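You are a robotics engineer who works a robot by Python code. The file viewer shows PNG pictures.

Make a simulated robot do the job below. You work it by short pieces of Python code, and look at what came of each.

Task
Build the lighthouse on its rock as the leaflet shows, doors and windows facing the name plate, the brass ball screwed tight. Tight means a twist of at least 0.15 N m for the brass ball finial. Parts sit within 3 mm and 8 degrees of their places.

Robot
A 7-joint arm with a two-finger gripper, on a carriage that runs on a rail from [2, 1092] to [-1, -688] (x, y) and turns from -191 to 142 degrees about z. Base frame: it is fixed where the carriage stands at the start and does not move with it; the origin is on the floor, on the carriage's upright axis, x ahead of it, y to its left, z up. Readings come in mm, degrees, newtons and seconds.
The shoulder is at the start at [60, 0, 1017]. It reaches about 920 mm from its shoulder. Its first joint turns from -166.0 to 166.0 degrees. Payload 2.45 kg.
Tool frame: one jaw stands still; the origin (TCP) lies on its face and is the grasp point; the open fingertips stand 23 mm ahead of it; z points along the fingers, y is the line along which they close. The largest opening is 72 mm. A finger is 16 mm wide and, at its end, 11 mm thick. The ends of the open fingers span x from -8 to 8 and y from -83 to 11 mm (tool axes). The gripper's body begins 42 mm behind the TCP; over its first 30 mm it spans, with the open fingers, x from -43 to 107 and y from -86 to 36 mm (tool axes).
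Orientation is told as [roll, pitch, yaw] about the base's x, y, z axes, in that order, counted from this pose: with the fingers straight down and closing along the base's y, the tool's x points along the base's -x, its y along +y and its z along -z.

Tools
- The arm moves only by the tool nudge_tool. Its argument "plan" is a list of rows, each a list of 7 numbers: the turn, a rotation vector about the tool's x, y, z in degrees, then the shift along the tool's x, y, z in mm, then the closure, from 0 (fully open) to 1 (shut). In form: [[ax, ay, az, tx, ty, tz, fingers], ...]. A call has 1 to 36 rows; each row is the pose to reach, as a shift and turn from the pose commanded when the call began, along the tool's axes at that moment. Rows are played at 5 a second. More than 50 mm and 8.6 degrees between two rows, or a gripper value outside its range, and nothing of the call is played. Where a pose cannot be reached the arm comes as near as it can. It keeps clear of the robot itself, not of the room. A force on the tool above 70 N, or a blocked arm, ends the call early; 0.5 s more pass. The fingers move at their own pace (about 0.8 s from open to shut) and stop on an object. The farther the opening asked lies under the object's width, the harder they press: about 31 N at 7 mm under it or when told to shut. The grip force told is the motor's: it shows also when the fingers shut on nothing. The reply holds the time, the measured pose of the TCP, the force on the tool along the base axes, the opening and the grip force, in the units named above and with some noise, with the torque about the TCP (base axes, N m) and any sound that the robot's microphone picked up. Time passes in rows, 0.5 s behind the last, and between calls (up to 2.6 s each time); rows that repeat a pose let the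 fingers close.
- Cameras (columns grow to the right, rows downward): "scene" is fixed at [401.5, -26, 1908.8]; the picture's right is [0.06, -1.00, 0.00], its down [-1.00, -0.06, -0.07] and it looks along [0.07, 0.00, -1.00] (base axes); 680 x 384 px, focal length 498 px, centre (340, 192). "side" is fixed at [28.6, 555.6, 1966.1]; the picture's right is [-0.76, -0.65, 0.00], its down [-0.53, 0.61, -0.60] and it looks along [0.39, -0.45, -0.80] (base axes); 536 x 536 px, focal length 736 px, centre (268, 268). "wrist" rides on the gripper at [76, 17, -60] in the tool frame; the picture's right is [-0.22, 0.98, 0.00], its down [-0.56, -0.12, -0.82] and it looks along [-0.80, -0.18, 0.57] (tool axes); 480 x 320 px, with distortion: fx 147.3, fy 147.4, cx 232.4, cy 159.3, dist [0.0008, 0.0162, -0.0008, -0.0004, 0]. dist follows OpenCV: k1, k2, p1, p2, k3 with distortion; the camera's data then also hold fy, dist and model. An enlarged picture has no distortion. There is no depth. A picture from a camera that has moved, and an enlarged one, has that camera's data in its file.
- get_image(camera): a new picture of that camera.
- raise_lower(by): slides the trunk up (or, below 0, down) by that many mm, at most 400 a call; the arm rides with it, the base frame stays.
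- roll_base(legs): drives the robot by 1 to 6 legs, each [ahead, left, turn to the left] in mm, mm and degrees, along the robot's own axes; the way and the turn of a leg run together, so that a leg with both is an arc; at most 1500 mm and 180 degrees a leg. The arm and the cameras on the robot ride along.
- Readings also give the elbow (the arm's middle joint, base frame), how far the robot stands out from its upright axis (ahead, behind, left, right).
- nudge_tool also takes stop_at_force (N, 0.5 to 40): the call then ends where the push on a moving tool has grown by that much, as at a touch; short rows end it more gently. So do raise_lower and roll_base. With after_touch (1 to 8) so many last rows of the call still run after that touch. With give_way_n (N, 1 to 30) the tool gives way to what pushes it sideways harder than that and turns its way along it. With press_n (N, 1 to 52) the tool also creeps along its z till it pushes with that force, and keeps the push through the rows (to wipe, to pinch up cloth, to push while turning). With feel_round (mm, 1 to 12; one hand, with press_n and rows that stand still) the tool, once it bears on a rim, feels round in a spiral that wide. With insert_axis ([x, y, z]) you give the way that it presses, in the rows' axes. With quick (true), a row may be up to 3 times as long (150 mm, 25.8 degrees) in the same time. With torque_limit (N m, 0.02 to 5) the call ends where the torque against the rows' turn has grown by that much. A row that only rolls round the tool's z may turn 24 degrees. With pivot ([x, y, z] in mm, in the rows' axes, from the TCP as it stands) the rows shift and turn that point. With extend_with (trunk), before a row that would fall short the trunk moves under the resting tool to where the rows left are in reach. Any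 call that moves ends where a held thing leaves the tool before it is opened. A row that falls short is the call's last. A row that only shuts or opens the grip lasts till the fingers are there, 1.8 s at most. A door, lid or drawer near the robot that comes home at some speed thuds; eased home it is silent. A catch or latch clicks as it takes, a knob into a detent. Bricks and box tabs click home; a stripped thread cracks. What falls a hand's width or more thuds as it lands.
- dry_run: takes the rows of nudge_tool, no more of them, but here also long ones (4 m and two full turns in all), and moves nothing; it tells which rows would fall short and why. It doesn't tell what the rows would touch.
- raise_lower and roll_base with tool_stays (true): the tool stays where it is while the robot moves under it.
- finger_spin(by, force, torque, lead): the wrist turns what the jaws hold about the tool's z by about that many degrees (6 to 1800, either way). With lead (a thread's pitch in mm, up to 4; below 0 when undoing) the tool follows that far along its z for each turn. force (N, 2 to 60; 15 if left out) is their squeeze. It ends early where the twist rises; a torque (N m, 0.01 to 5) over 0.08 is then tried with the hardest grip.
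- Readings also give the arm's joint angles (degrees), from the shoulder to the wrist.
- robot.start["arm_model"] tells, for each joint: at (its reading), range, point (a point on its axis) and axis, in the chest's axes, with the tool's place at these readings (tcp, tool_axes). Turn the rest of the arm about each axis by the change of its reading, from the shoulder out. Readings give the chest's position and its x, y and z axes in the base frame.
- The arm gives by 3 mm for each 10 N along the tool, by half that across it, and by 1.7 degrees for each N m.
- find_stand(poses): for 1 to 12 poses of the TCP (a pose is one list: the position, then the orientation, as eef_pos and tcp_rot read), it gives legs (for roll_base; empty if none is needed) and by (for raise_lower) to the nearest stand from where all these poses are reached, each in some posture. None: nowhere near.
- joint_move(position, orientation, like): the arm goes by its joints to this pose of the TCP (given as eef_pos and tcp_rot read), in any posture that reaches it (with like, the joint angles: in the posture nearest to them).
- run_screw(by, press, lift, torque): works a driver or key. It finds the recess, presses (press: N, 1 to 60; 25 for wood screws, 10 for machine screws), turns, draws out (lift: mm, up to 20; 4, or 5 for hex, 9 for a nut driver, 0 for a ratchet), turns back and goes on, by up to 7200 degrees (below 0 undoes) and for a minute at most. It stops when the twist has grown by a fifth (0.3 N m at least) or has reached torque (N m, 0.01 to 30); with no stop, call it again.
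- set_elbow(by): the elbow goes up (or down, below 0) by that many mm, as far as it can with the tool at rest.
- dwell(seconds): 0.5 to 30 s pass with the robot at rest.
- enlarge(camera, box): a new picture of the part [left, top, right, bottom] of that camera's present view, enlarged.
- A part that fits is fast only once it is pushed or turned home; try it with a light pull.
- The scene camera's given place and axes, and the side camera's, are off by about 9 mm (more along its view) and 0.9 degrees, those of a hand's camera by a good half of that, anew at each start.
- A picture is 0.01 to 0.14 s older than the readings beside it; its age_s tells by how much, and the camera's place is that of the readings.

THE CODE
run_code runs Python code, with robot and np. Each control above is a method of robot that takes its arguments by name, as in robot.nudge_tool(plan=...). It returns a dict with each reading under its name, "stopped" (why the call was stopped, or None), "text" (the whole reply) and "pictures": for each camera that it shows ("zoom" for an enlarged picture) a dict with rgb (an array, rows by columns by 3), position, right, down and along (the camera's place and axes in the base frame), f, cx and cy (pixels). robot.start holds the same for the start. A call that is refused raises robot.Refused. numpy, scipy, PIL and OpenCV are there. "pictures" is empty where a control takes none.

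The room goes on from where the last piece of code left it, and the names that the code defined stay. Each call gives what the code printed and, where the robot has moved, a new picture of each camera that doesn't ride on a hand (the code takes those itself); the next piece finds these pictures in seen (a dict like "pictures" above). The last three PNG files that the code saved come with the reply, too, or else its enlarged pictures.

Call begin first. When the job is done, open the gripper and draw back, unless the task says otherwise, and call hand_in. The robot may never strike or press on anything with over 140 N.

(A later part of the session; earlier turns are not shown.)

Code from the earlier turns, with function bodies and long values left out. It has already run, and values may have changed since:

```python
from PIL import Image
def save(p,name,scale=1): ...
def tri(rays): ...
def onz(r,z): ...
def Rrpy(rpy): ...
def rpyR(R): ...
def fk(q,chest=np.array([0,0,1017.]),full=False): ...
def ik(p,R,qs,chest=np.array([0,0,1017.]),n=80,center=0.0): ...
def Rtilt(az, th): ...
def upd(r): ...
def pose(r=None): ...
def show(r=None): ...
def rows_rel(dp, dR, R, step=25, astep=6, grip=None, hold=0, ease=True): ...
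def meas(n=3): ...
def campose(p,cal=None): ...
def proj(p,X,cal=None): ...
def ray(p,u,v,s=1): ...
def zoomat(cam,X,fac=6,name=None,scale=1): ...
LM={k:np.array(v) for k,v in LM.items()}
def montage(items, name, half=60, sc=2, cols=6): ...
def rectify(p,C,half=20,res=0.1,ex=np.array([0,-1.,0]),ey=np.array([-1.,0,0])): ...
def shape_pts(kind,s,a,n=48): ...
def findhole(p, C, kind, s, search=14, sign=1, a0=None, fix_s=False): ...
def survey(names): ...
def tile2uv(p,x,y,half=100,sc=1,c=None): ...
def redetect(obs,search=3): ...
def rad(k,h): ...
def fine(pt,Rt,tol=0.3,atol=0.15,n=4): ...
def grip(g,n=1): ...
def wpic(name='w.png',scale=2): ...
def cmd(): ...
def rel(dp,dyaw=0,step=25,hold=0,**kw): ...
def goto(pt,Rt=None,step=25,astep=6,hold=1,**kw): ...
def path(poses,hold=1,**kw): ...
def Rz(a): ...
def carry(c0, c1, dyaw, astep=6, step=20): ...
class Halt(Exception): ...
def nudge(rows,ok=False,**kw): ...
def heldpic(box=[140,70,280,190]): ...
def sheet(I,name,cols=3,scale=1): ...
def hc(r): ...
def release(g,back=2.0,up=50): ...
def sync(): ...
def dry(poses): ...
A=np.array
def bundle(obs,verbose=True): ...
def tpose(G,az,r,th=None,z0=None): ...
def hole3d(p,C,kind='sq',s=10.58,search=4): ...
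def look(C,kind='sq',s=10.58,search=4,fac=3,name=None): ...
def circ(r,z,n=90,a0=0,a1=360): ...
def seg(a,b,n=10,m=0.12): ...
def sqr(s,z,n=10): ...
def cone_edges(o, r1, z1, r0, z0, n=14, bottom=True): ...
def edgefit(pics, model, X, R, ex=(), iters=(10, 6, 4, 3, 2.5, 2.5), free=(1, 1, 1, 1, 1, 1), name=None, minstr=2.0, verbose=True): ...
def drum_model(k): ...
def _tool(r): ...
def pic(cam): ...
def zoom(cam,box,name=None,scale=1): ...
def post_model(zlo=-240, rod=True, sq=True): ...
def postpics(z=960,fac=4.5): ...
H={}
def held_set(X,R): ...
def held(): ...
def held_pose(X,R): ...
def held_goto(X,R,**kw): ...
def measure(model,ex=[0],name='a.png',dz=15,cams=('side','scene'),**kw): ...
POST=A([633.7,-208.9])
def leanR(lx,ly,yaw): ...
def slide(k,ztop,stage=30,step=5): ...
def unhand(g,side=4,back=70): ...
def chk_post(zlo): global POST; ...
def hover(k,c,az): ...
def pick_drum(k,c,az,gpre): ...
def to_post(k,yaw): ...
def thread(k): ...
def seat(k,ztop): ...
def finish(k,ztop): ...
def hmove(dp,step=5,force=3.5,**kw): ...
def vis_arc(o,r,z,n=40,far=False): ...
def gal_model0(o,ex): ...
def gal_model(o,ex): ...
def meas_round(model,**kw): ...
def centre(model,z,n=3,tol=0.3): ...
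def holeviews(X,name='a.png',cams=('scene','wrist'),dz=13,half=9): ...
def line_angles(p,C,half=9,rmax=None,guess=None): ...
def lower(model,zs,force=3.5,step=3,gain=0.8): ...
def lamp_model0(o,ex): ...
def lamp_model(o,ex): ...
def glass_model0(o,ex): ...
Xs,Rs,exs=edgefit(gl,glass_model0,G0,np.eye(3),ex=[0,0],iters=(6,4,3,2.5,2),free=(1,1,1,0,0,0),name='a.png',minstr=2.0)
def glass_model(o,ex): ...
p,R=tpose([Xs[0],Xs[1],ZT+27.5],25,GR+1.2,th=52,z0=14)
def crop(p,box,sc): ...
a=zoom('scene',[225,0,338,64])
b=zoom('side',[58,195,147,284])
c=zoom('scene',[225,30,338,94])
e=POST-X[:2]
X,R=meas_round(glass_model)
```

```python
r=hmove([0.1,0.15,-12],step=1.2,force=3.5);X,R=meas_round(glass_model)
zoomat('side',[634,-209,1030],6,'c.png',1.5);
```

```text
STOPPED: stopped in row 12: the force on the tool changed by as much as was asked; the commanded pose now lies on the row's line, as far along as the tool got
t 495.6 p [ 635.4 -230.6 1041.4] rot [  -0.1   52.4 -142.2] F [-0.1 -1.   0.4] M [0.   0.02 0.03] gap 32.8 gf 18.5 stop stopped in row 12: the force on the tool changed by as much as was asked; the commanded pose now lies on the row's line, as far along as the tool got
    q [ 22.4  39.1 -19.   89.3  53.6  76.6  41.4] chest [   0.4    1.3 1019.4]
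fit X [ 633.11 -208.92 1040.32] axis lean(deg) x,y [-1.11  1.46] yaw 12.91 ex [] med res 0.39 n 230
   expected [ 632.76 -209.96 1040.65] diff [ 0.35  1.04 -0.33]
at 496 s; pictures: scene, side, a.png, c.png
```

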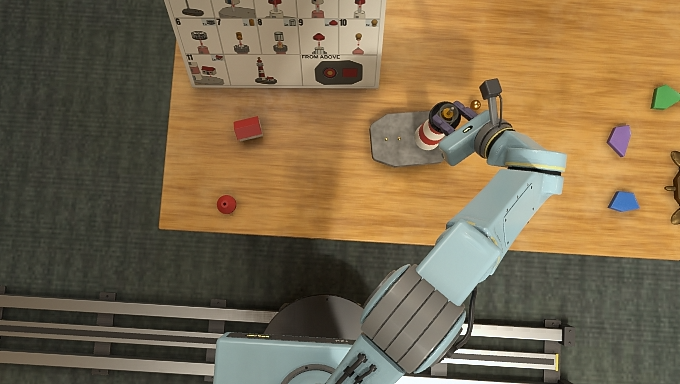

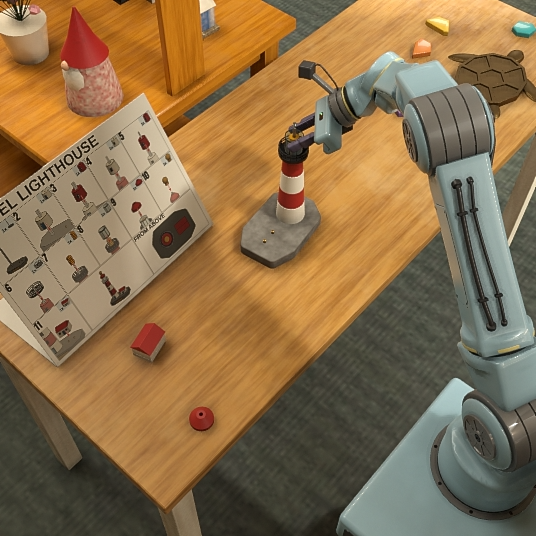

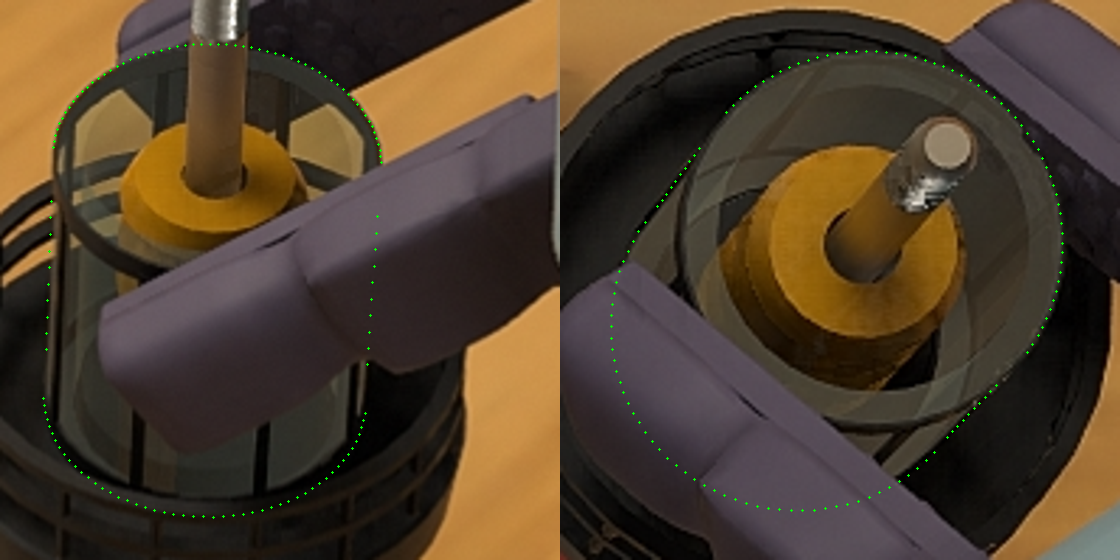

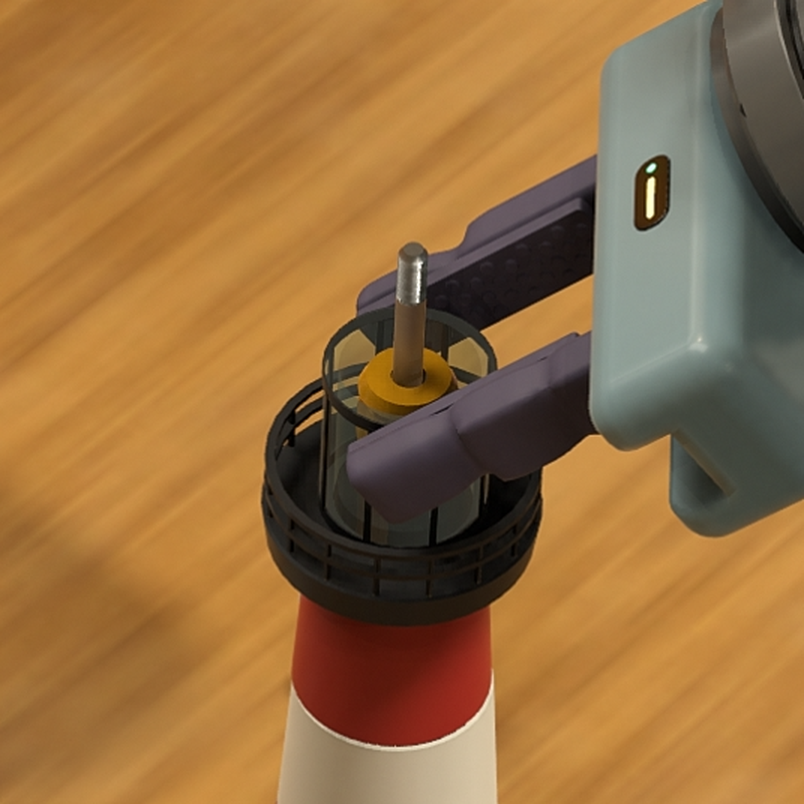

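```python
unhand(0.38,side=3)
rel([-70,-20,0])
rs=[zoomat(c,LM['roof']-[0,0,10]) for c in('side','scene')]
def roof_model0(o,ex):
    rt,rr,z1,z0=A([7.5,21,-14,-22])+ex
    return [circ(3.45,0,24),circ(rt,0,36),circ(rr,z1,70),vis_arc(o,rr,z0,40)]
Xr,Rr,exr=edgefit(rs,roof_model0,LM['roof'],np.eye(3),ex=[0]*4,iters=(8,6,4,3,2.5,2),free=(1,1,1,0,0,0),name='a.png',minstr=0.8)
print(A([7.5,21,-14,-22])+exr)
dry([(A([480,-150,1080.]),Rtilt(70,25)),(A([470,-60,1050.]),Rtilt(100,0)),(A([460,100,1000.]),Rtilt(180,0)),(A([450,240,900.]),Rrpy([0,0,30])),(A([450,240,826.]),Rrpy([0,0,30])),(A([450,240,1110.]),Rrpy([0,0,30])),(A([613,-209,1110.]),Rrpy([0,0,80]))])
goto([480,-150,1080.],Rtilt(70,25));show()
goto([470,-60,1050.],Rtilt(100,0));show()
goto([460,100,1000.],Rtilt(180,0));show()
```

```text
t 500.4 p [ 594.3 -266.  1083.8] rot [  -0.1   52.4 -142.2] F [ 0.   0.1 -0.4] M [-0.01 -0.01  0.  ] gap 44.9 gf 0.1 stop None
    q [ 27.2  34.8 -19.9  89.   46.3  83.5  40.8] chest [   0.4    1.3 1019.5]
fit X [463.17 223.29 824.04] axis lean(deg) x,y [0. 0.] yaw 0.00 ex [ 0.48 -0.1  -0.17  0.07] med res 0.14 n 347
[  7.98  20.9  -14.17 -21.93]
every row is in reach
t 504.3 p [ 480.6 -148.5 1080.2] rot [   0.1   24.9 -109.9] F [ 0.1  0.3 -0.2] M [-0.01 -0.03 -0.01] gap 44.9 gf 0.1 stop None
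    q [ 14.3  18.7 -19.  106.   11.2  78.3  38.6] chest [   0.3    1.3 1019.5]
t 506.5 p [ 469.6  -60.8 1050.3] rot [ -0.2   0.  -80. ] F [-0.5 -1.3  0.2] M [-0.01 -0.01  0.01] gap 44.9 gf 0.2 stop None
    q [ -5.2  14.7 -16.2 114.3 -11.3  60.6  50. ] chest [   0.4    1.2 1019.5]
t 509.9 p [ 458.4   99.7 1000.1] rot [-0.1  0.1 -0.1] F [-0.1 -0.9  0. ] M [-0.01 -0.04 -0.01] gap 44.9 gf 0.0 stop None
    q [-10.5  18.3   4.3 118.9 -15.3  50.1   3. ] chest [   0.4    1.3 1019.5]
at 510 s; pictures: scene, side, a.png
```

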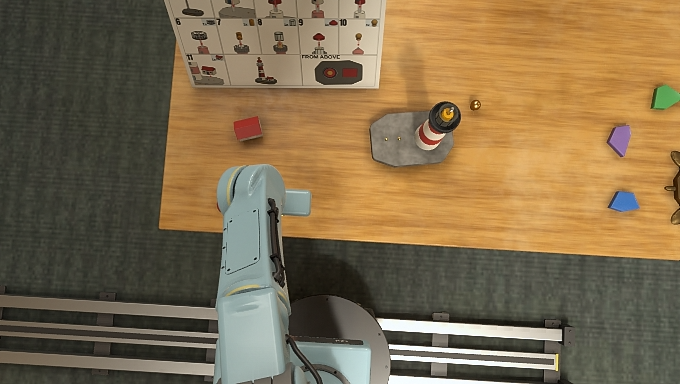

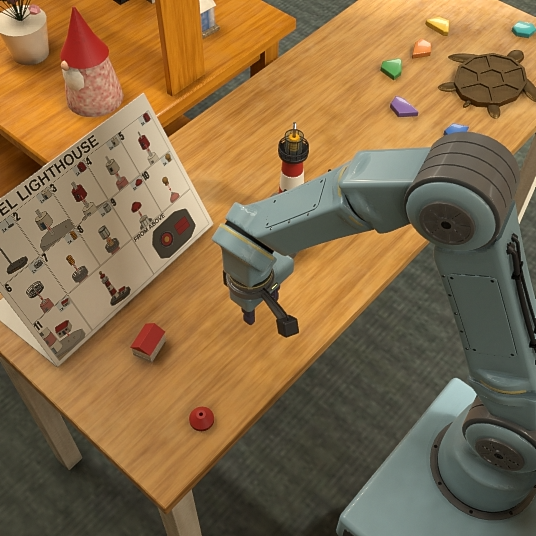

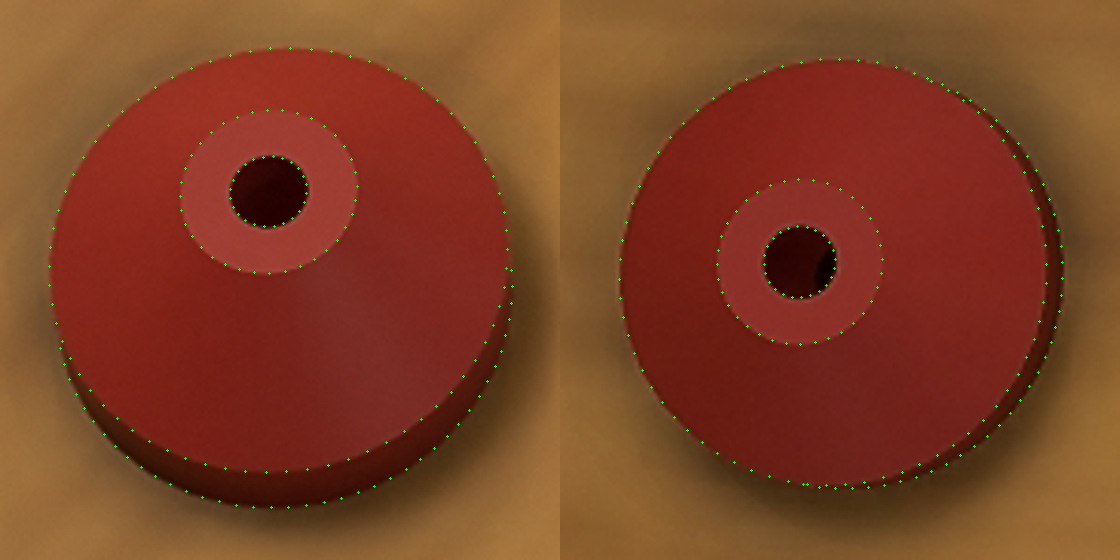

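```python
def roof_model(o,ex):
    return [circ(3.45,0,24),circ(7.98,0,36),circ(20.9,-14.17,70),vis_arc(o,20.9,-21.93,40)]
Rg=Rrpy([0,0,30]);grip(0.25)
pg=A([Xr[0],Xr[1],826.])+Rg[:,1]*(21+1.5)
goto(pg+[0,0,80],Rg);goto(pg+[0,0,18],Rg);show()
pic('wrist');gw=zoomat('wrist',Xr-[0,0,10],3.5)
X_,_,_=edgefit([gw],roof_model,Xr,np.eye(3),iters=(14,8,4,3,2),free=(1,1,1,0,0,0),name='b.png',minstr=0.8);t=gw['tool'][1].T@(X_-gw['tool'][0]);print('tool',t)
if abs(t[0])<2 and -25<t[1]<-21.5:
    goto(pg+[0,0,4],Rg,step=5,stop_at_force=4)
    r=hmove([0,0,-8],step=1,force=3)
    rel([0,0,1.2],hold=1,k=0);show()
    pic('wrist');gw=zoomat('wrist',Xr-[0,0,10],3.5)
    X_,_,_=edgefit([gw],roof_model,Xr,np.eye(3),iters=(14,8,4,3,2),free=(1,1,1,0,0,0),name='b.png',minstr=0.8);t=gw['tool'][1].T@(X_-gw['tool'][0]);print('tool',t)
```

```text
t 514.1 p [450.8 243.4 843.8] rot [-0.1 -0.1 30.2] F [ 0.  -0.4 -0.4] M [-0.05 -0.04  0.03] gap 53.3 gf 0.1 stop None
    q [-25.7  40.6   8.1 115.3 -20.4  28.6   6.4] chest [   0.4    1.3 1019.5]
fit X [463.16 221.98 822.63] axis lean(deg) x,y [0. 0.] yaw 0.00 ex [] med res 0.23 n 159
tool [  0.75 -22.82  18.97]
STOPPED: stopped in row 11: the force on the tool changed by as much as was asked; the commanded pose now lies on the row's line, as far along as the tool got
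t 518.1 p [452.7 244.1 823.9] rot [-0.1 -0.1 30.2] F [-0.4  0.   0.4] M [0.02 0.01 0.  ] gap 53.3 gf 0.0 stop stopped in row 11: the force on the tool changed by as much as was asked; the commanded pose now lies on the row's line, as far along as the tool got
    q [-26.3  43.1   7.3 115.3 -20.2  25.8   7.7] chest [   0.4    1.3 1019.5]
t 518.5 p [453.  242.1 824.1] rot [-0.1 -0.1 30.2] F [-0.4  0.2  0.5] M [-0.03  0.01 -0.02] gap 53.3 gf 0.0 stop None
    q [-26.3  42.9   7.3 115.3 -20.2  25.9   7.6] chest [   0.3    1.3 1019.5]
fit X [463.54 223.02 823.11] axis lean(deg) x,y [0. 0.] yaw 0.00 ex [] med res 0.24 n 156
tool [  0.84 -22.63  -0.01]
at 519 s; pictures: scene, side, b.png
```

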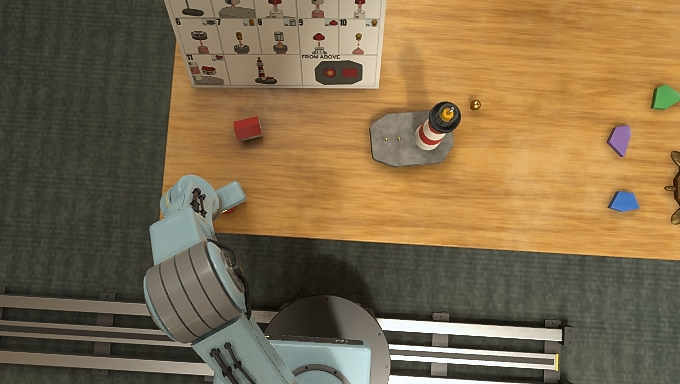

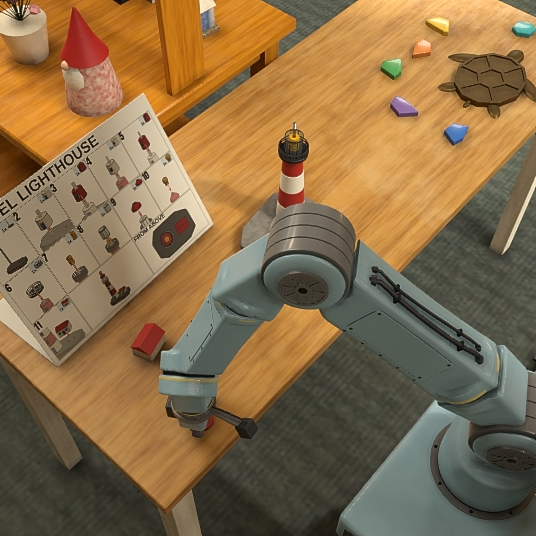

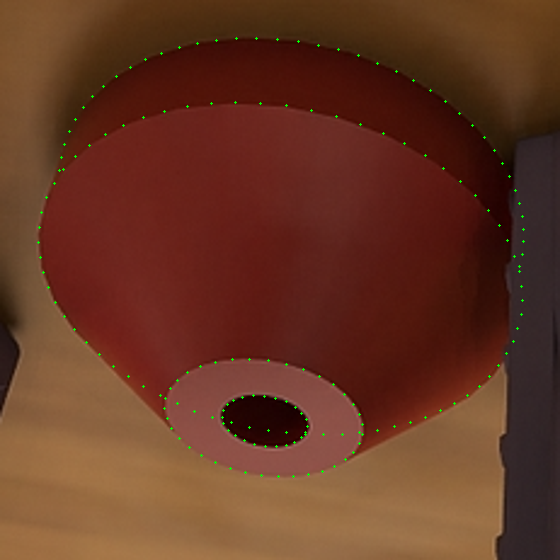

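```python
Rbefore=gw
grip(0.36);grip(1.0);show()
def wfit(model,C,R=np.eye(3),fac=3.5,dz=10,free=(1,1,1,1,1,0),name='b.png',iters=(10,6,4,3,2),minstr=0.8):
    pic('wrist');gw=zoomat('wrist',A(C)-[0,0,dz],fac)
    X_,R_,_=edgefit([gw],model,C,R,iters=iters,free=free,name=name,minstr=minstr);pt,Rt=gw['tool']
    print('   in tool',Rt.T@(X_-pt),'axis in tool (deg)',np.degrees((Rt.T@R_[:,2])[:2]));return X_,R_,gw
held_set(Xr+cmd()[1][:,1]*1.8,np.eye(3))
wfit(roof_model,held()[0])
rel([0,0,8],step=4,hold=1);upd(robot.dwell(seconds=2));show()
wfit(roof_model,held()[0]);
```

```text
t 520.1 p [453.  242.1 824. ] rot [-0.3 -0.2 29.7] F [0.  0.4 0.4] M [-0.01 -0.02  0.03] gap 39.2 gf 30.9 stop None
    q [-26.4  42.9   7.2 115.3 -20.   25.9   7.9] chest [   0.4    1.3 1019.5]
fit X [462.6  224.77 823.95] axis lean(deg) x,y [ 0.31 -0.07] yaw -0.00 ex [] med res 0.27 n 160
   in tool [  0.47 -20.05  -0.09] axis in tool (deg) [-0.43 -0.51]
t 522.8 p [451.5 242.2 832.4] rot [-0.3 -0.2 29.7] F [ 0.2  0.1 -0.1] M [-0.04  0.02 -0.01] gap 39.2 gf 30.2 stop None
    q [-26.2  42.    7.5 115.3 -20.1  27.    7.4] chest [   0.4    1.3 1019.5]
fit X [462.65 224.3  829.97] axis lean(deg) x,y [ 0.54 -0.  ] yaw 0.00 ex [] med res 0.27 n 159
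   in tool [  0.6  -20.17  -0.01] axis in tool (deg) [-0.67 -0.57]
at 523 s; pictures: scene, side, b.png
```

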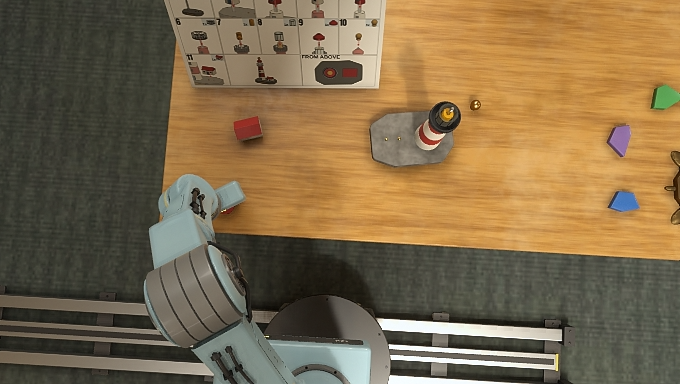

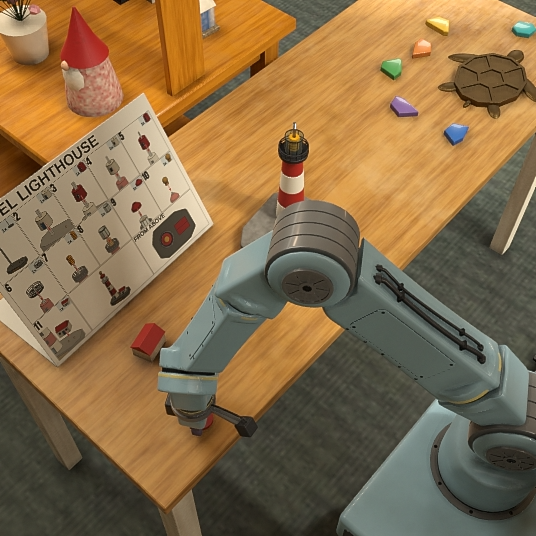

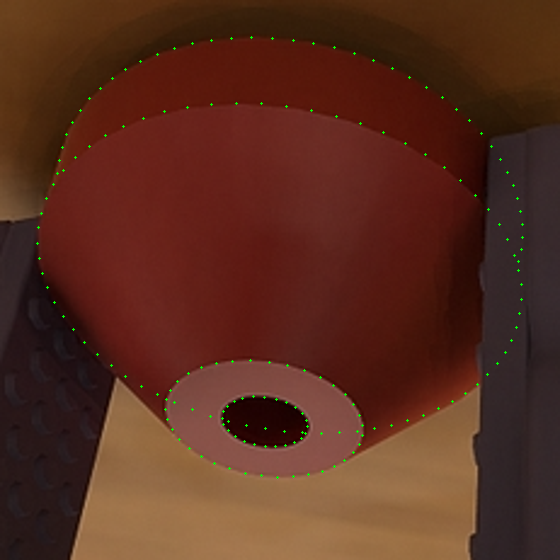

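```python
pc,Rc=cmd();H['p']=A([0.3,-20.1,0.5]);H['R']=Rc.T@Rz(0)
held_goto([500,-90,838],Rz(25),step=15,astep=3);show()
held_goto([500,-130,1130],Rz(55),step=15,astep=3);show()
held_goto([*POST,1130],Rz(55),step=12,astep=3);show()
wpic('a.png');zoomat('side',[634,-209,1090],5,'c.png',1.5);zoomat('scene',[634,-209,1090],4,'b.png');
```

```text
t 527.9 p [482.6 -79.4 837.4] rot [ 0.  -0.1 54.5] F [-0.4  0.7  0.1] M [-0.01  0.01 -0.02] gap 39.2 gf 30.3 stop None
    q [ 23.9  40.3  17.2 121.3 -36.3  26.  -44. ] chest [   0.4    1.2 1019.5]
t 532.8 p [ 479.9 -129.8 1130.1] rot [-0.1 -0.1 85.1] F [-0.3  0.4 -0.3] M [-0.01 -0.01  0.01] gap 39.2 gf 30.3 stop None
    q [  48.6   15.6   39.1  101.   -33.    79.2 -114. ] chest [   0.4    1.2 1019.5]
t 536.1 p [ 614.3 -206.5 1128.9] rot [-0.1 -0.1 85.1] F [-0.2 -0.1  0.5] M [ 0.   -0.01  0.  ] gap 39.2 gf 30.0 stop None
    q [  37.7   38.4   33.7   64.8  -50.5   98.8 -122.6] chest [   0.4    1.3 1019.6]
at 536 s; pictures: scene, side, a.png, c.png, b.png
```

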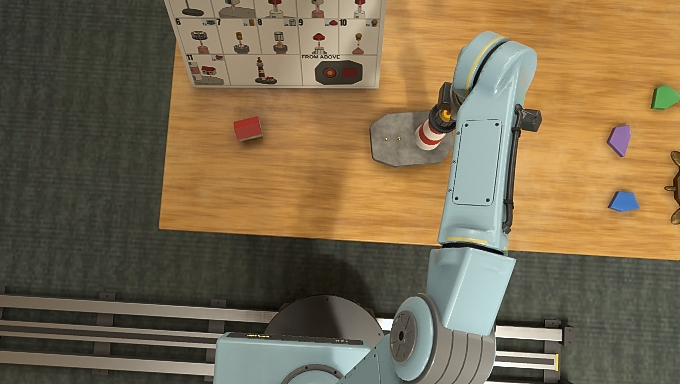

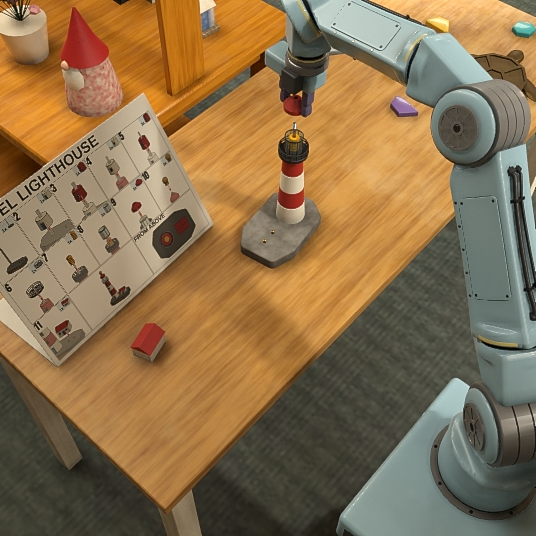

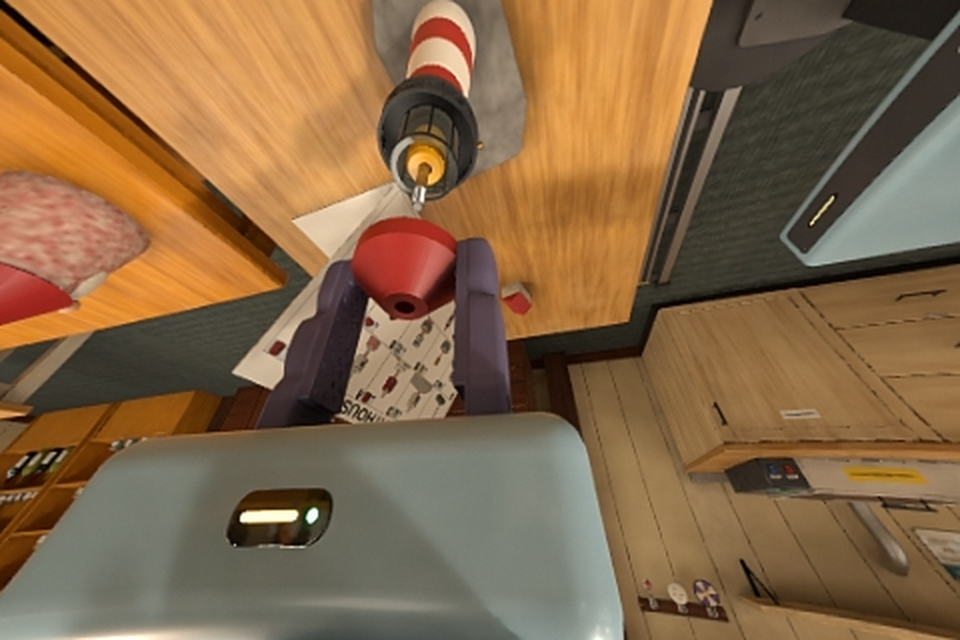

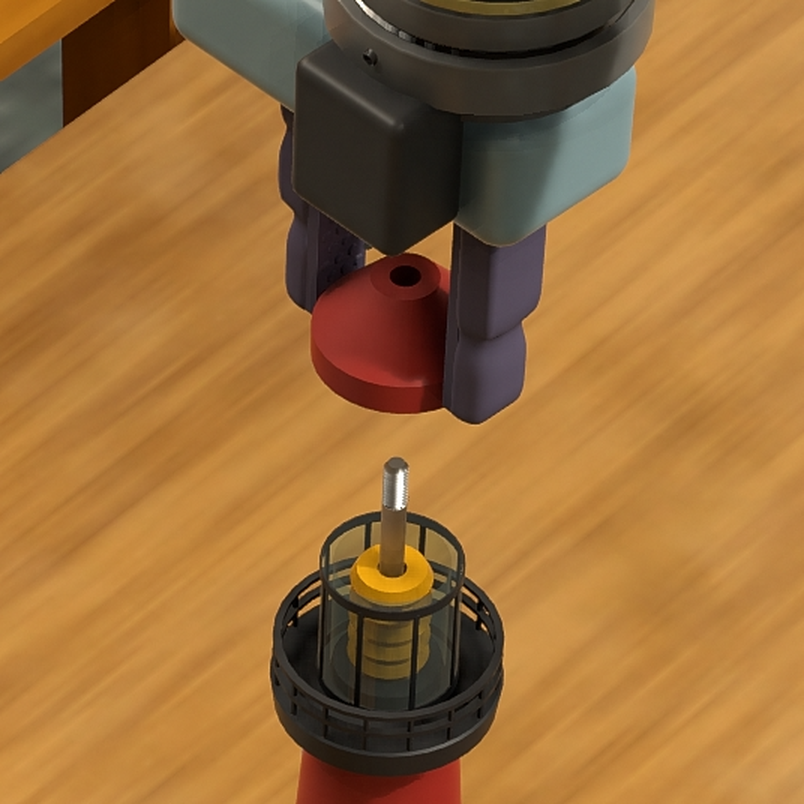

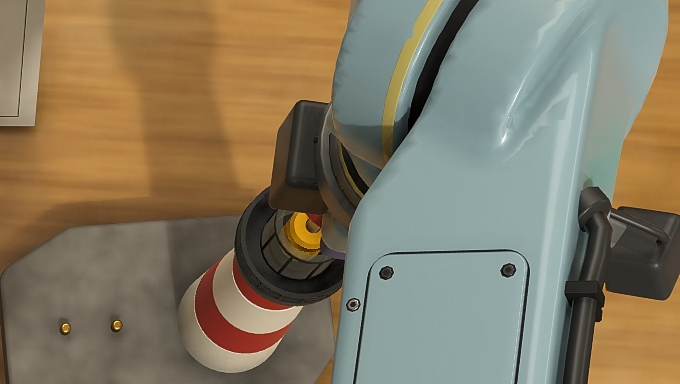

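```python
def top_model(o,ex):
    return [circ(1.9,0,12)]+cone_edges(o,2.9,-4,2.9,-28,n=16,bottom=False)+[vis_arc(o,17.3,-31,30,far=True),vis_arc(o,27.88,-54.9,40,far=True),vis_arc(o,27.44,-75,40)]
TIP=A([*POST,1071.5])
def anchored(C,model,box=3.0,name='b.png',anchor=TIP):
    pic('wrist');w=zoomat('wrist',C,box)
    Xa,_,_=edgefit([w],model,anchor,np.eye(3),iters=(8,5,3,2,2),free=(1,1,1,0,0,0),name=name,minstr=1.0)
    w['position']=A(w['position'])+(anchor-Xa);print('   wrist shift',anchor-Xa);return w
def meas2(model,amodel=top_model,dz=10,free=(1,1,1,0,0,0)):
    X,R=held();w=anchored((X+TIP)/2-[0,0,15],amodel,2.6);s=zoomat('side',X-[0,0,dz])
    Xs_,_,_=edgefit([s],model,X,R,free=(1,1,0,0,0,0),minstr=0.8)
    Xw_,_,_=edgefit([w],model,X,R,free=(1,1,1,0,0,0),minstr=0.8)
    X2,R2,_=edgefit([s,w],model,X,R,free=free,minstr=0.8,name='a.png');print('   expected',X,'diff',X2-X);held_set(X2,R2);return X2,R2
X,R=meas2(roof_model)
```

```text
fit X [ 633.92 -211.53 1074.79] axis lean(deg) x,y [0. 0.] yaw 0.00 ex [] med res 0.40 n 120
   wrist shift [-0.22  2.63 -3.29]
fit X [ 632.45 -207.1  1129.22] axis lean(deg) x,y [0.03 0.03] yaw 55.03 ex [] med res 0.27 n 159
fit X [ 634.13 -206.05 1125.65] axis lean(deg) x,y [0.03 0.03] yaw 55.03 ex [] med res 0.28 n 168
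fit X [ 632.93 -207.76 1128.46] axis lean(deg) x,y [0.03 0.03] yaw 55.03 ex [] med res 0.39 n 298
   expected [ 634.   -208.71 1129.22] diff [-1.07  0.95 -0.75]
at 536 s; pictures: b.png, a.png
```

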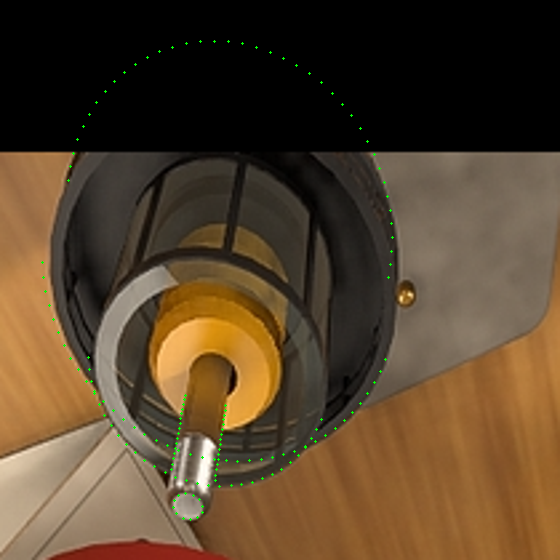

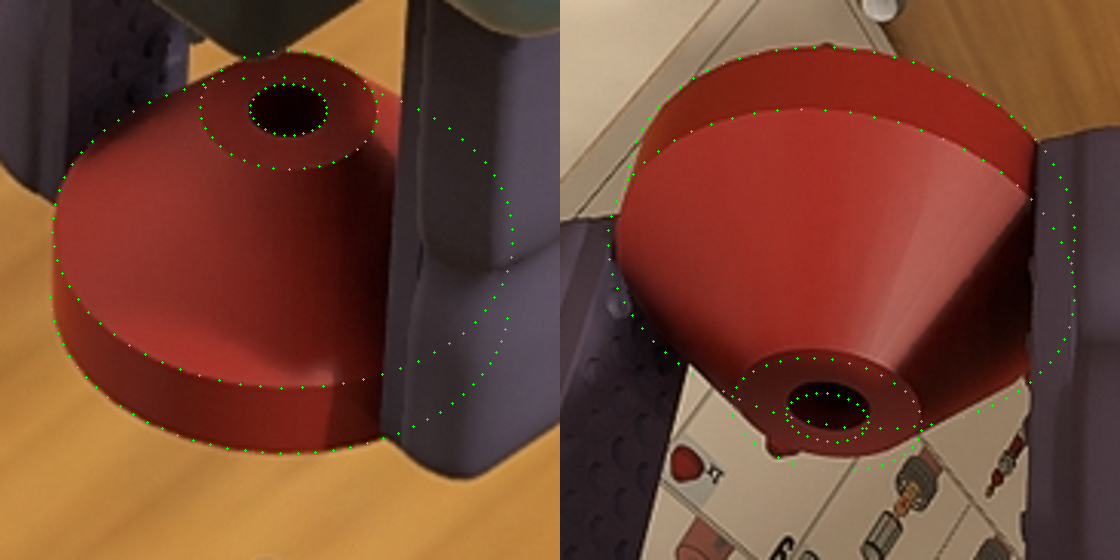

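```python
def top_model(o,ex):
    return [circ(1.9,0,12)]+cone_edges(o,2.9,-4,2.9,-28,n=12,bottom=False)+[circ(17.3,-31,50),circ(8.45,-32.7,24),vis_arc(o,27.88,-54.9,40,far=True),vis_arc(o,27.44,-75,50)]
def wshift(amodel,za=1025,fac=3.0):
    pic('wrist');w=zoomat('wrist',[*POST,za],fac)
    Xa,_,_=edgefit([w],amodel,TIP,np.eye(3),iters=(6,4,3,2,2),free=(1,1,1,0,0,0),name='b.png',minstr=1.0)
    print('   wrist shift',TIP-Xa);return TIP-Xa,w['position']
def meas2(model,amodel=top_model,dz=10,free=(1,1,1,0,0,0),za=1025):
    X,R=held();sh,pos=wshift(amodel,za);w=zoomat('wrist',X-[0,0,dz],3.5);w['position']=A(pos)+sh;s=zoomat('side',X-[0,0,dz])
    Xs_,_,_=edgefit([s],model,X,R,free=(1,1,0,0,0,0),minstr=0.8)
    Xw_,_,_=edgefit([w],model,X,R,free=(1,1,1,0,0,0),minstr=0.8)
    X2,R2,_=edgefit([s,w],model,X,R,free=free,minstr=0.8,name='a.png');print('   expected',X,'diff',X2-X);held_set(X2,R2);return X2,R2
X,R=meas2(roof_model)
```

```text
fit X [ 634.7  -209.39 1071.57] axis lean(deg) x,y [0. 0.] yaw 0.00 ex [] med res 0.42 n 189
   wrist shift [-1.    0.49 -0.07]
fit X [ 633.   -207.77 1128.46] axis lean(deg) x,y [0.03 0.03] yaw 55.03 ex [] med res 0.25 n 158
fit X [ 633.26 -208.26 1129.01] axis lean(deg) x,y [0.03 0.03] yaw 55.03 ex [] med res 0.41 n 163
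fit X [ 633.31 -207.79 1128.46] axis lean(deg) x,y [0.03 0.03] yaw 55.03 ex [] med res 0.74 n 318
   expected [ 632.93 -207.76 1128.46] diff [ 0.39 -0.03 -0.01]
at 536 s; pictures: b.png, a.png
```

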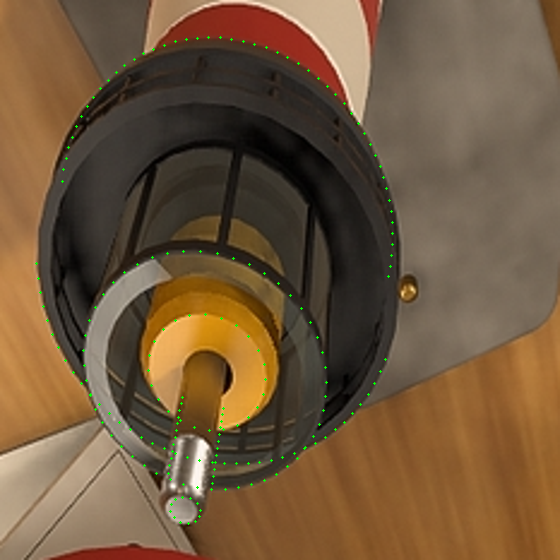

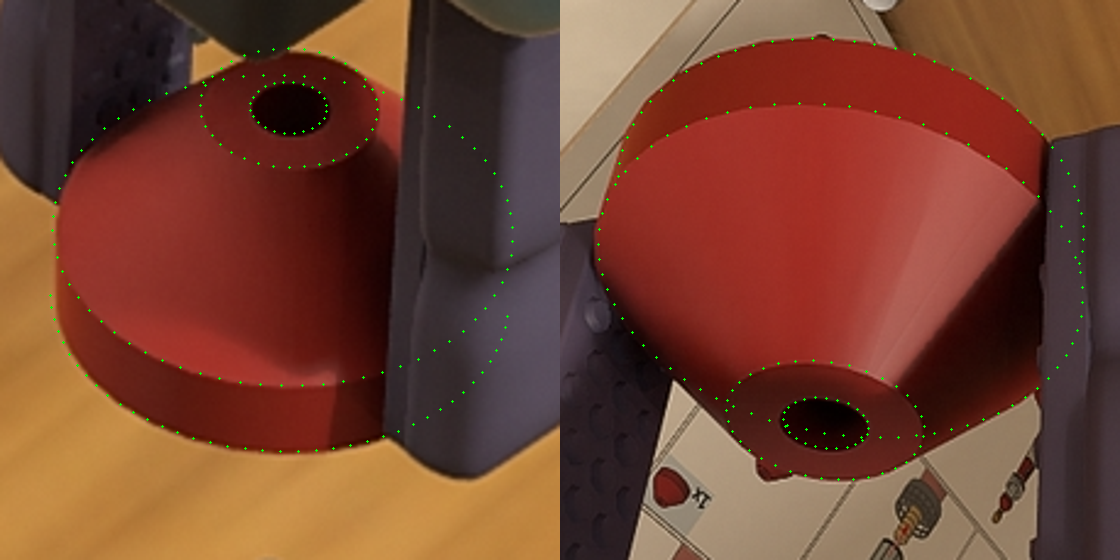

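```python
held_set(A([633.15,-207.8,1128.5]),R)
r=hmove([0.55,-1.1,-31],step=5)
def top_model2(o,ex):
    return [vis_arc(o,17.3,-31,30),vis_arc(o,27.88,-54.9,40),vis_arc(o,27.44,-75,50)]+cone_edges(o,17.2,-33,17.2,-50,n=10,bottom=False)
X,R=meas2(roof_model,top_model2,za=1015)
```

```text
t 538.5 p [ 614.9 -207.4 1097.5] rot [-0.1 -0.1 85.1] F [ 0.7  0.2 -0.3] M [ 0.    0.01 -0.01] gap 39.2 gf 30.2 stop None
    q [  38.6   39.3   33.9   69.   -48.8   92.7 -119.1] chest [   0.4    1.3 1019.6]
fit X [ 635.23 -209.62 1070.74] axis lean(deg) x,y [0. 0.] yaw 0.00 ex [] med res 0.38 n 136
   wrist shift [-1.53  0.72  0.76]
fit X [ 633.32 -209.29 1097.5 ] axis lean(deg) x,y [0.03 0.03] yaw 55.03 ex [] med res 0.26 n 155
fit X [ 633.59 -209.38 1097.09] axis lean(deg) x,y [0.03 0.03] yaw 55.03 ex [] med res 0.40 n 160
fit X [ 633.48 -209.51 1097.24] axis lean(deg) x,y [0.03 0.03] yaw 55.03 ex [] med res 0.32 n 315
   expected [ 633.7 -208.9 1097.5] diff [-0.22 -0.61 -0.26]
at 539 s; pictures: scene, side, b.png, a.png
```

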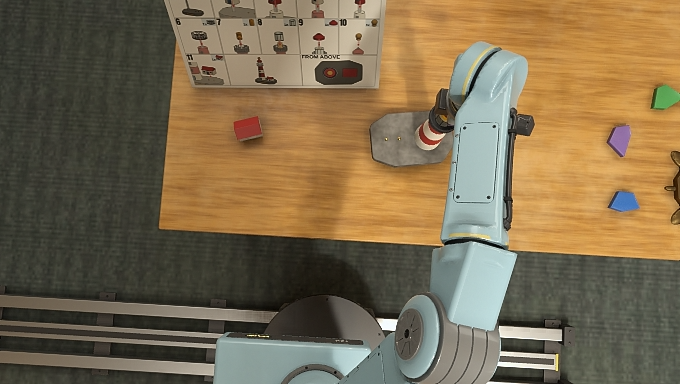

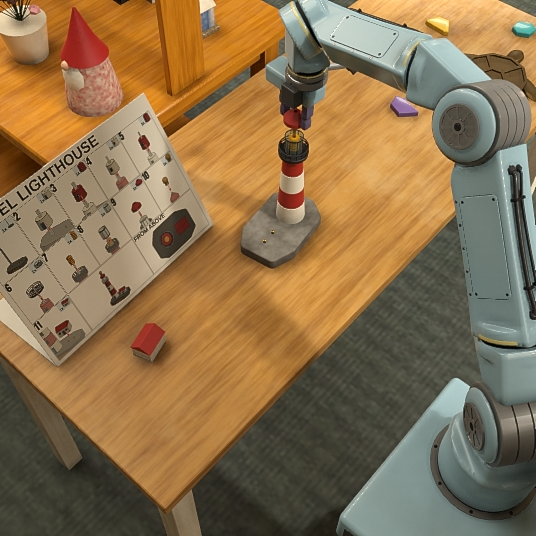

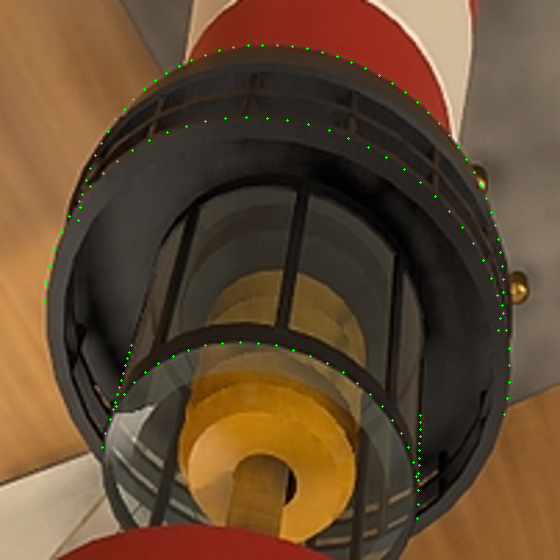

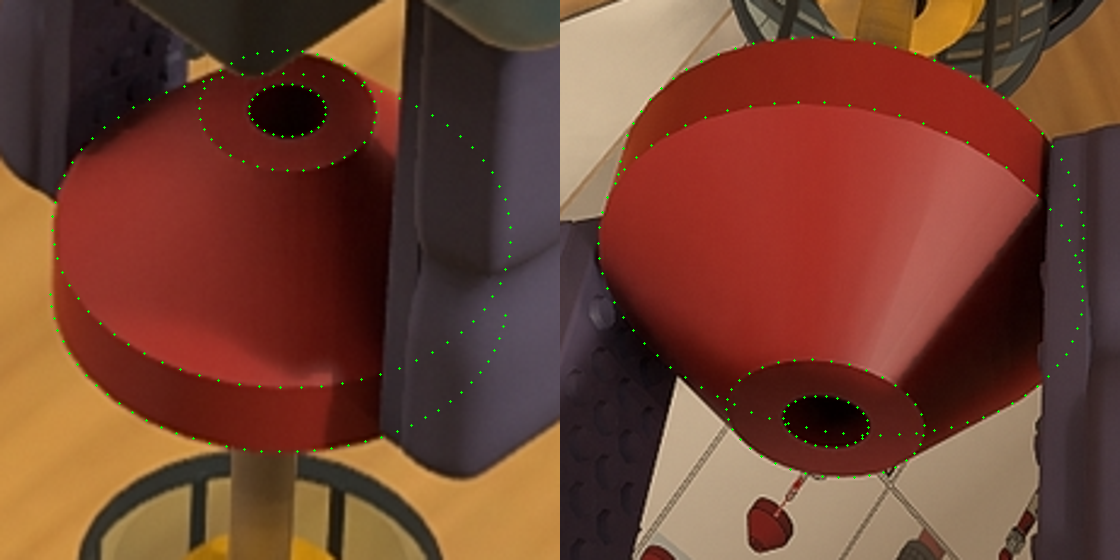

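```python
def meas_side(model,dz=10):
    X,R=held();s=zoomat('side',X-[0,0,dz]);X2,_,_=edgefit([s],model,X,R,free=(1,1,0,0,0,0),minstr=0.8,name='a.png');return X2
r=hmove([0.2,0.45,-15],step=2);meas_side(roof_model)
if not r['stopped']:
    r=hmove([0,0,-14],step=2);X2=meas_side(roof_model)
if not r['stopped']:
    e=np.clip((POST-X2[:2])*0.5,-.5,.5)
    r=hmove([e[0],e[1],-13],step=1.2);meas_side(roof_model)
print(held()[0])
zoomat('side',[634,-209,1050],6,'c.png',1.5);
```

```text
t 541.1 p [ 615.  -207.6 1083.7] rot [-0.1 -0.1 85.1] F [-0.1 -0.1 -0.8] M [0.01 0.01 0.  ] gap 39.2 gf 30.1 stop None
    q [  38.7   39.8   34.    70.8  -48.1   89.9 -117.3] chest [   0.4    1.3 1019.6]
fit X [ 634.21 -208.35 1082.24] axis lean(deg) x,y [0.03 0.03] yaw 55.03 ex [] med res 0.25 n 153
STOPPED: stopped in row 4: the force on the tool changed by as much as was asked; the commanded pose now lies on the row's line, as far along as the tool got
t 542.5 p [ 615.8 -206.9 1081. ] rot [-0.1 -0.1 85.1] F [0.2 0.3 0.1] M [0.02 0.01 0.  ] gap 39.2 gf 31.1 stop stopped in row 4: the force on the tool changed by as much as was asked; the commanded pose now lies on the row's line, as far along as the tool got
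    q [  38.7   39.9   33.9   71.   -48.    89.7 -117.2] chest [   0.4    1.3 1019.5]
fit X [ 635.24 -209.64 1079.56] axis lean(deg) x,y [0.07 0.05] yaw 55.05 ex [] med res 0.20 n 157
[ 634.73 -208.62 1079.56]
at 542 s; pictures: scene, side, a.png, c.png
```

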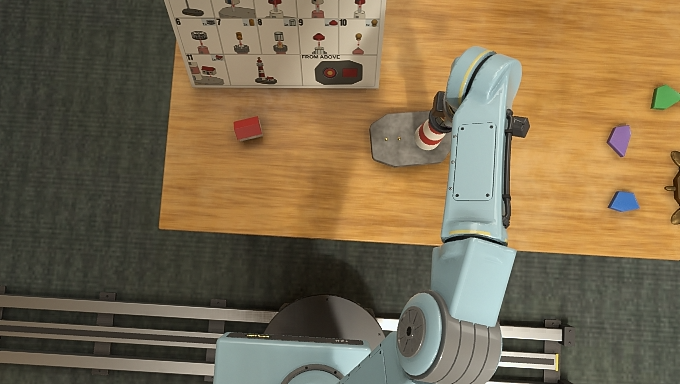

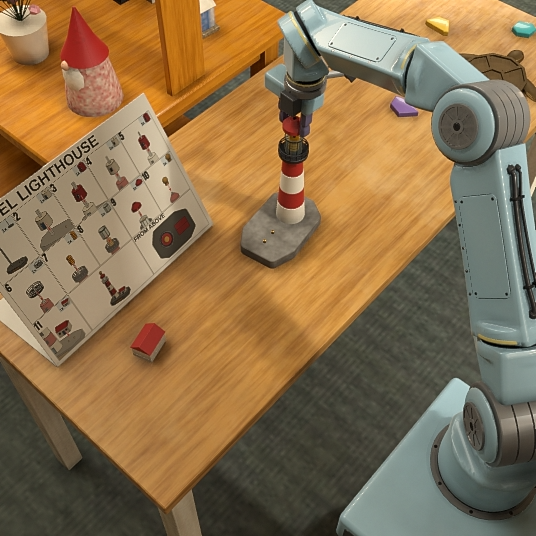

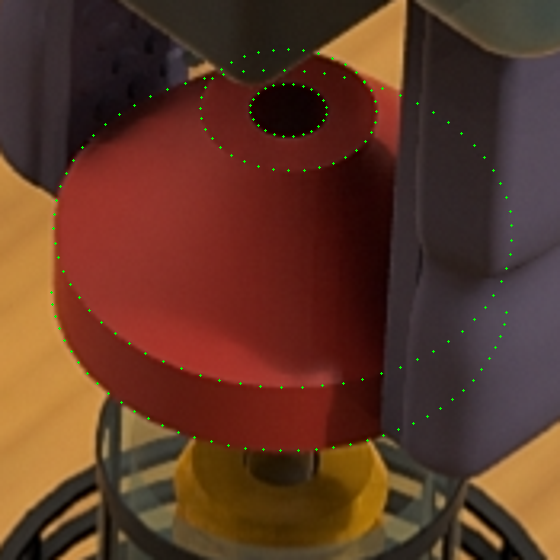

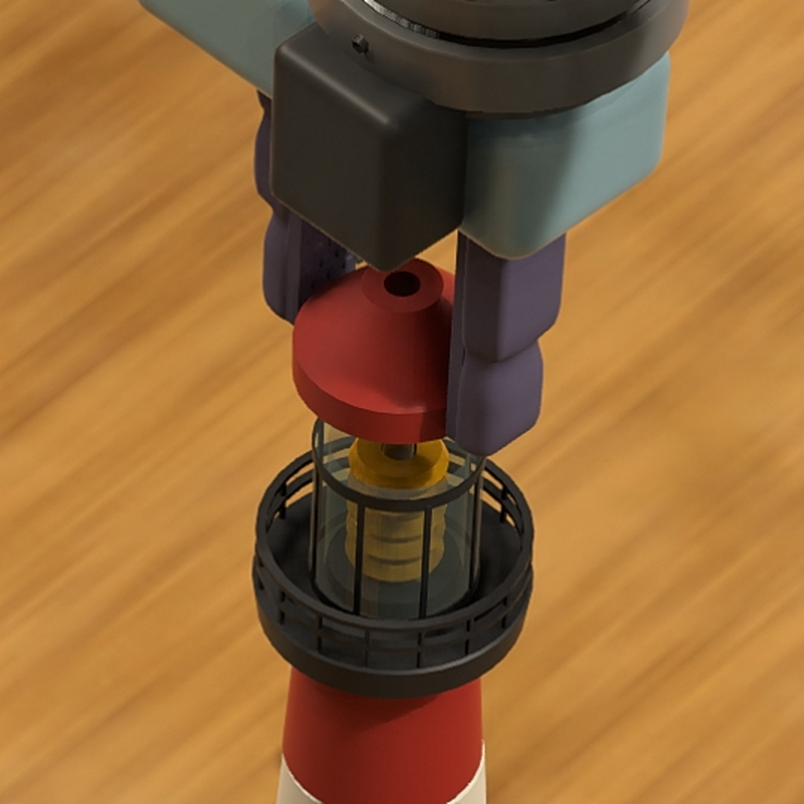

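```python
LAT=A([0.7565,0.654])
def side_lat(model,dz=10):
    X2=meas_side(model,dz);l=(X2[:2]-POST)@LAT;d=(X2[:2]-POST)@A([0.654,-0.7565]);print('   lateral %.2f, z if centred %.2f'%(l,X2[2]+d*1.15));return l,X2[2]+d*1.15
r=hmove([-0.55,-0.45,-3],step=1,force=4);l,z=side_lat(roof_model)
for i in range(3):
    e=-np.clip(l*0.7,-.6,.6)*LAT
    r=hmove([e[0],e[1],-8],step=1.3,force=4);l,z=side_lat(roof_model)
    if r['stopped']:break
zoomat('side',[634,-209,1050],6,'c.png',1.5);
```

```text
STOPPED: stopped in row 4: the force on the tool changed by as much as was asked; the commanded pose now lies on the row's line, as far along as the tool got
t 543.9 p [ 615.7 -207.  1080.8] rot [-0.1 -0.1 85.1] F [-0.7  0.8 -0.5] M [ 0.03  0.01 -0.01] gap 39.2 gf 30.6 stop stopped in row 4: the force on the tool changed by as much as was asked; the commanded pose now lies on the row's line, as far along as the tool got
    q [  38.7   39.9   33.9   71.   -48.    89.6 -117.2] chest [   0.4    1.3 1019.5]
fit X [ 635.14 -209.72 1079.36] axis lean(deg) x,y [0.07 0.05] yaw 55.05 ex [] med res 0.24 n 155
   lateral 0.56, z if centred 1081.15
t 546.2 p [ 615.5 -206.2 1074.8] rot [-0.1 -0.1 85.1] F [0.4 0.1 0.6] M [ 0.01 -0.01  0.02] gap 39.2 gf 29.8 stop None
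    q [  38.9   40.1   33.9   72.1  -47.6   88.2 -116.4] chest [   0.4    1.3 1019.6]
fit X [ 634.85 -210.48 1071.36] axis lean(deg) x,y [0.07 0.05] yaw 55.05 ex [] med res 0.27 n 156
   lateral -0.16, z if centred 1073.59
t 548.6 p [ 613.8 -206.4 1067.6] rot [-0.1 -0.1 85.1] F [-0.4 -0.7  0.1] M [ 0.   -0.02 -0.02] gap 39.2 gf 30.4 stop None
    q [  39.    40.4   33.9   73.   -47.4   86.7 -115.5] chest [   0.4    1.3 1019.6]
fit X [ 634.84 -210.43 1063.36] axis lean(deg) x,y [0.07 0.05] yaw 55.05 ex [] med res 0.39 n 153
   lateral -0.14, z if centred 1065.54
STOPPED: stopped in row 7: the force on the tool changed by as much as was asked; the commanded pose now lies on the row's line, as far along as the tool got
t 550.5 p [ 615.2 -207.8 1063.7] rot [-0.1 -0.1 85.1] F [-0.5 -0.5  1. ] M [-0.01 -0.02  0.  ] gap 39.2 gf 30.1 stop stopped in row 7: the force on the tool changed by as much as was asked; the commanded pose now lies on the row's line, as far along as the tool got
    q [  39.    40.5   33.9   73.3  -47.2   86.2 -115.2] chest [   0.4    1.3 1019.5]
fit X [ 633.8  -208.71 1062.26] axis lean(deg) x,y [0.07 0.05] yaw 55.05 ex [] med res 0.34 n 147
   lateral 0.20, z if centred 1062.17
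at 550 s; pictures: scene, side, a.png, c.png
```

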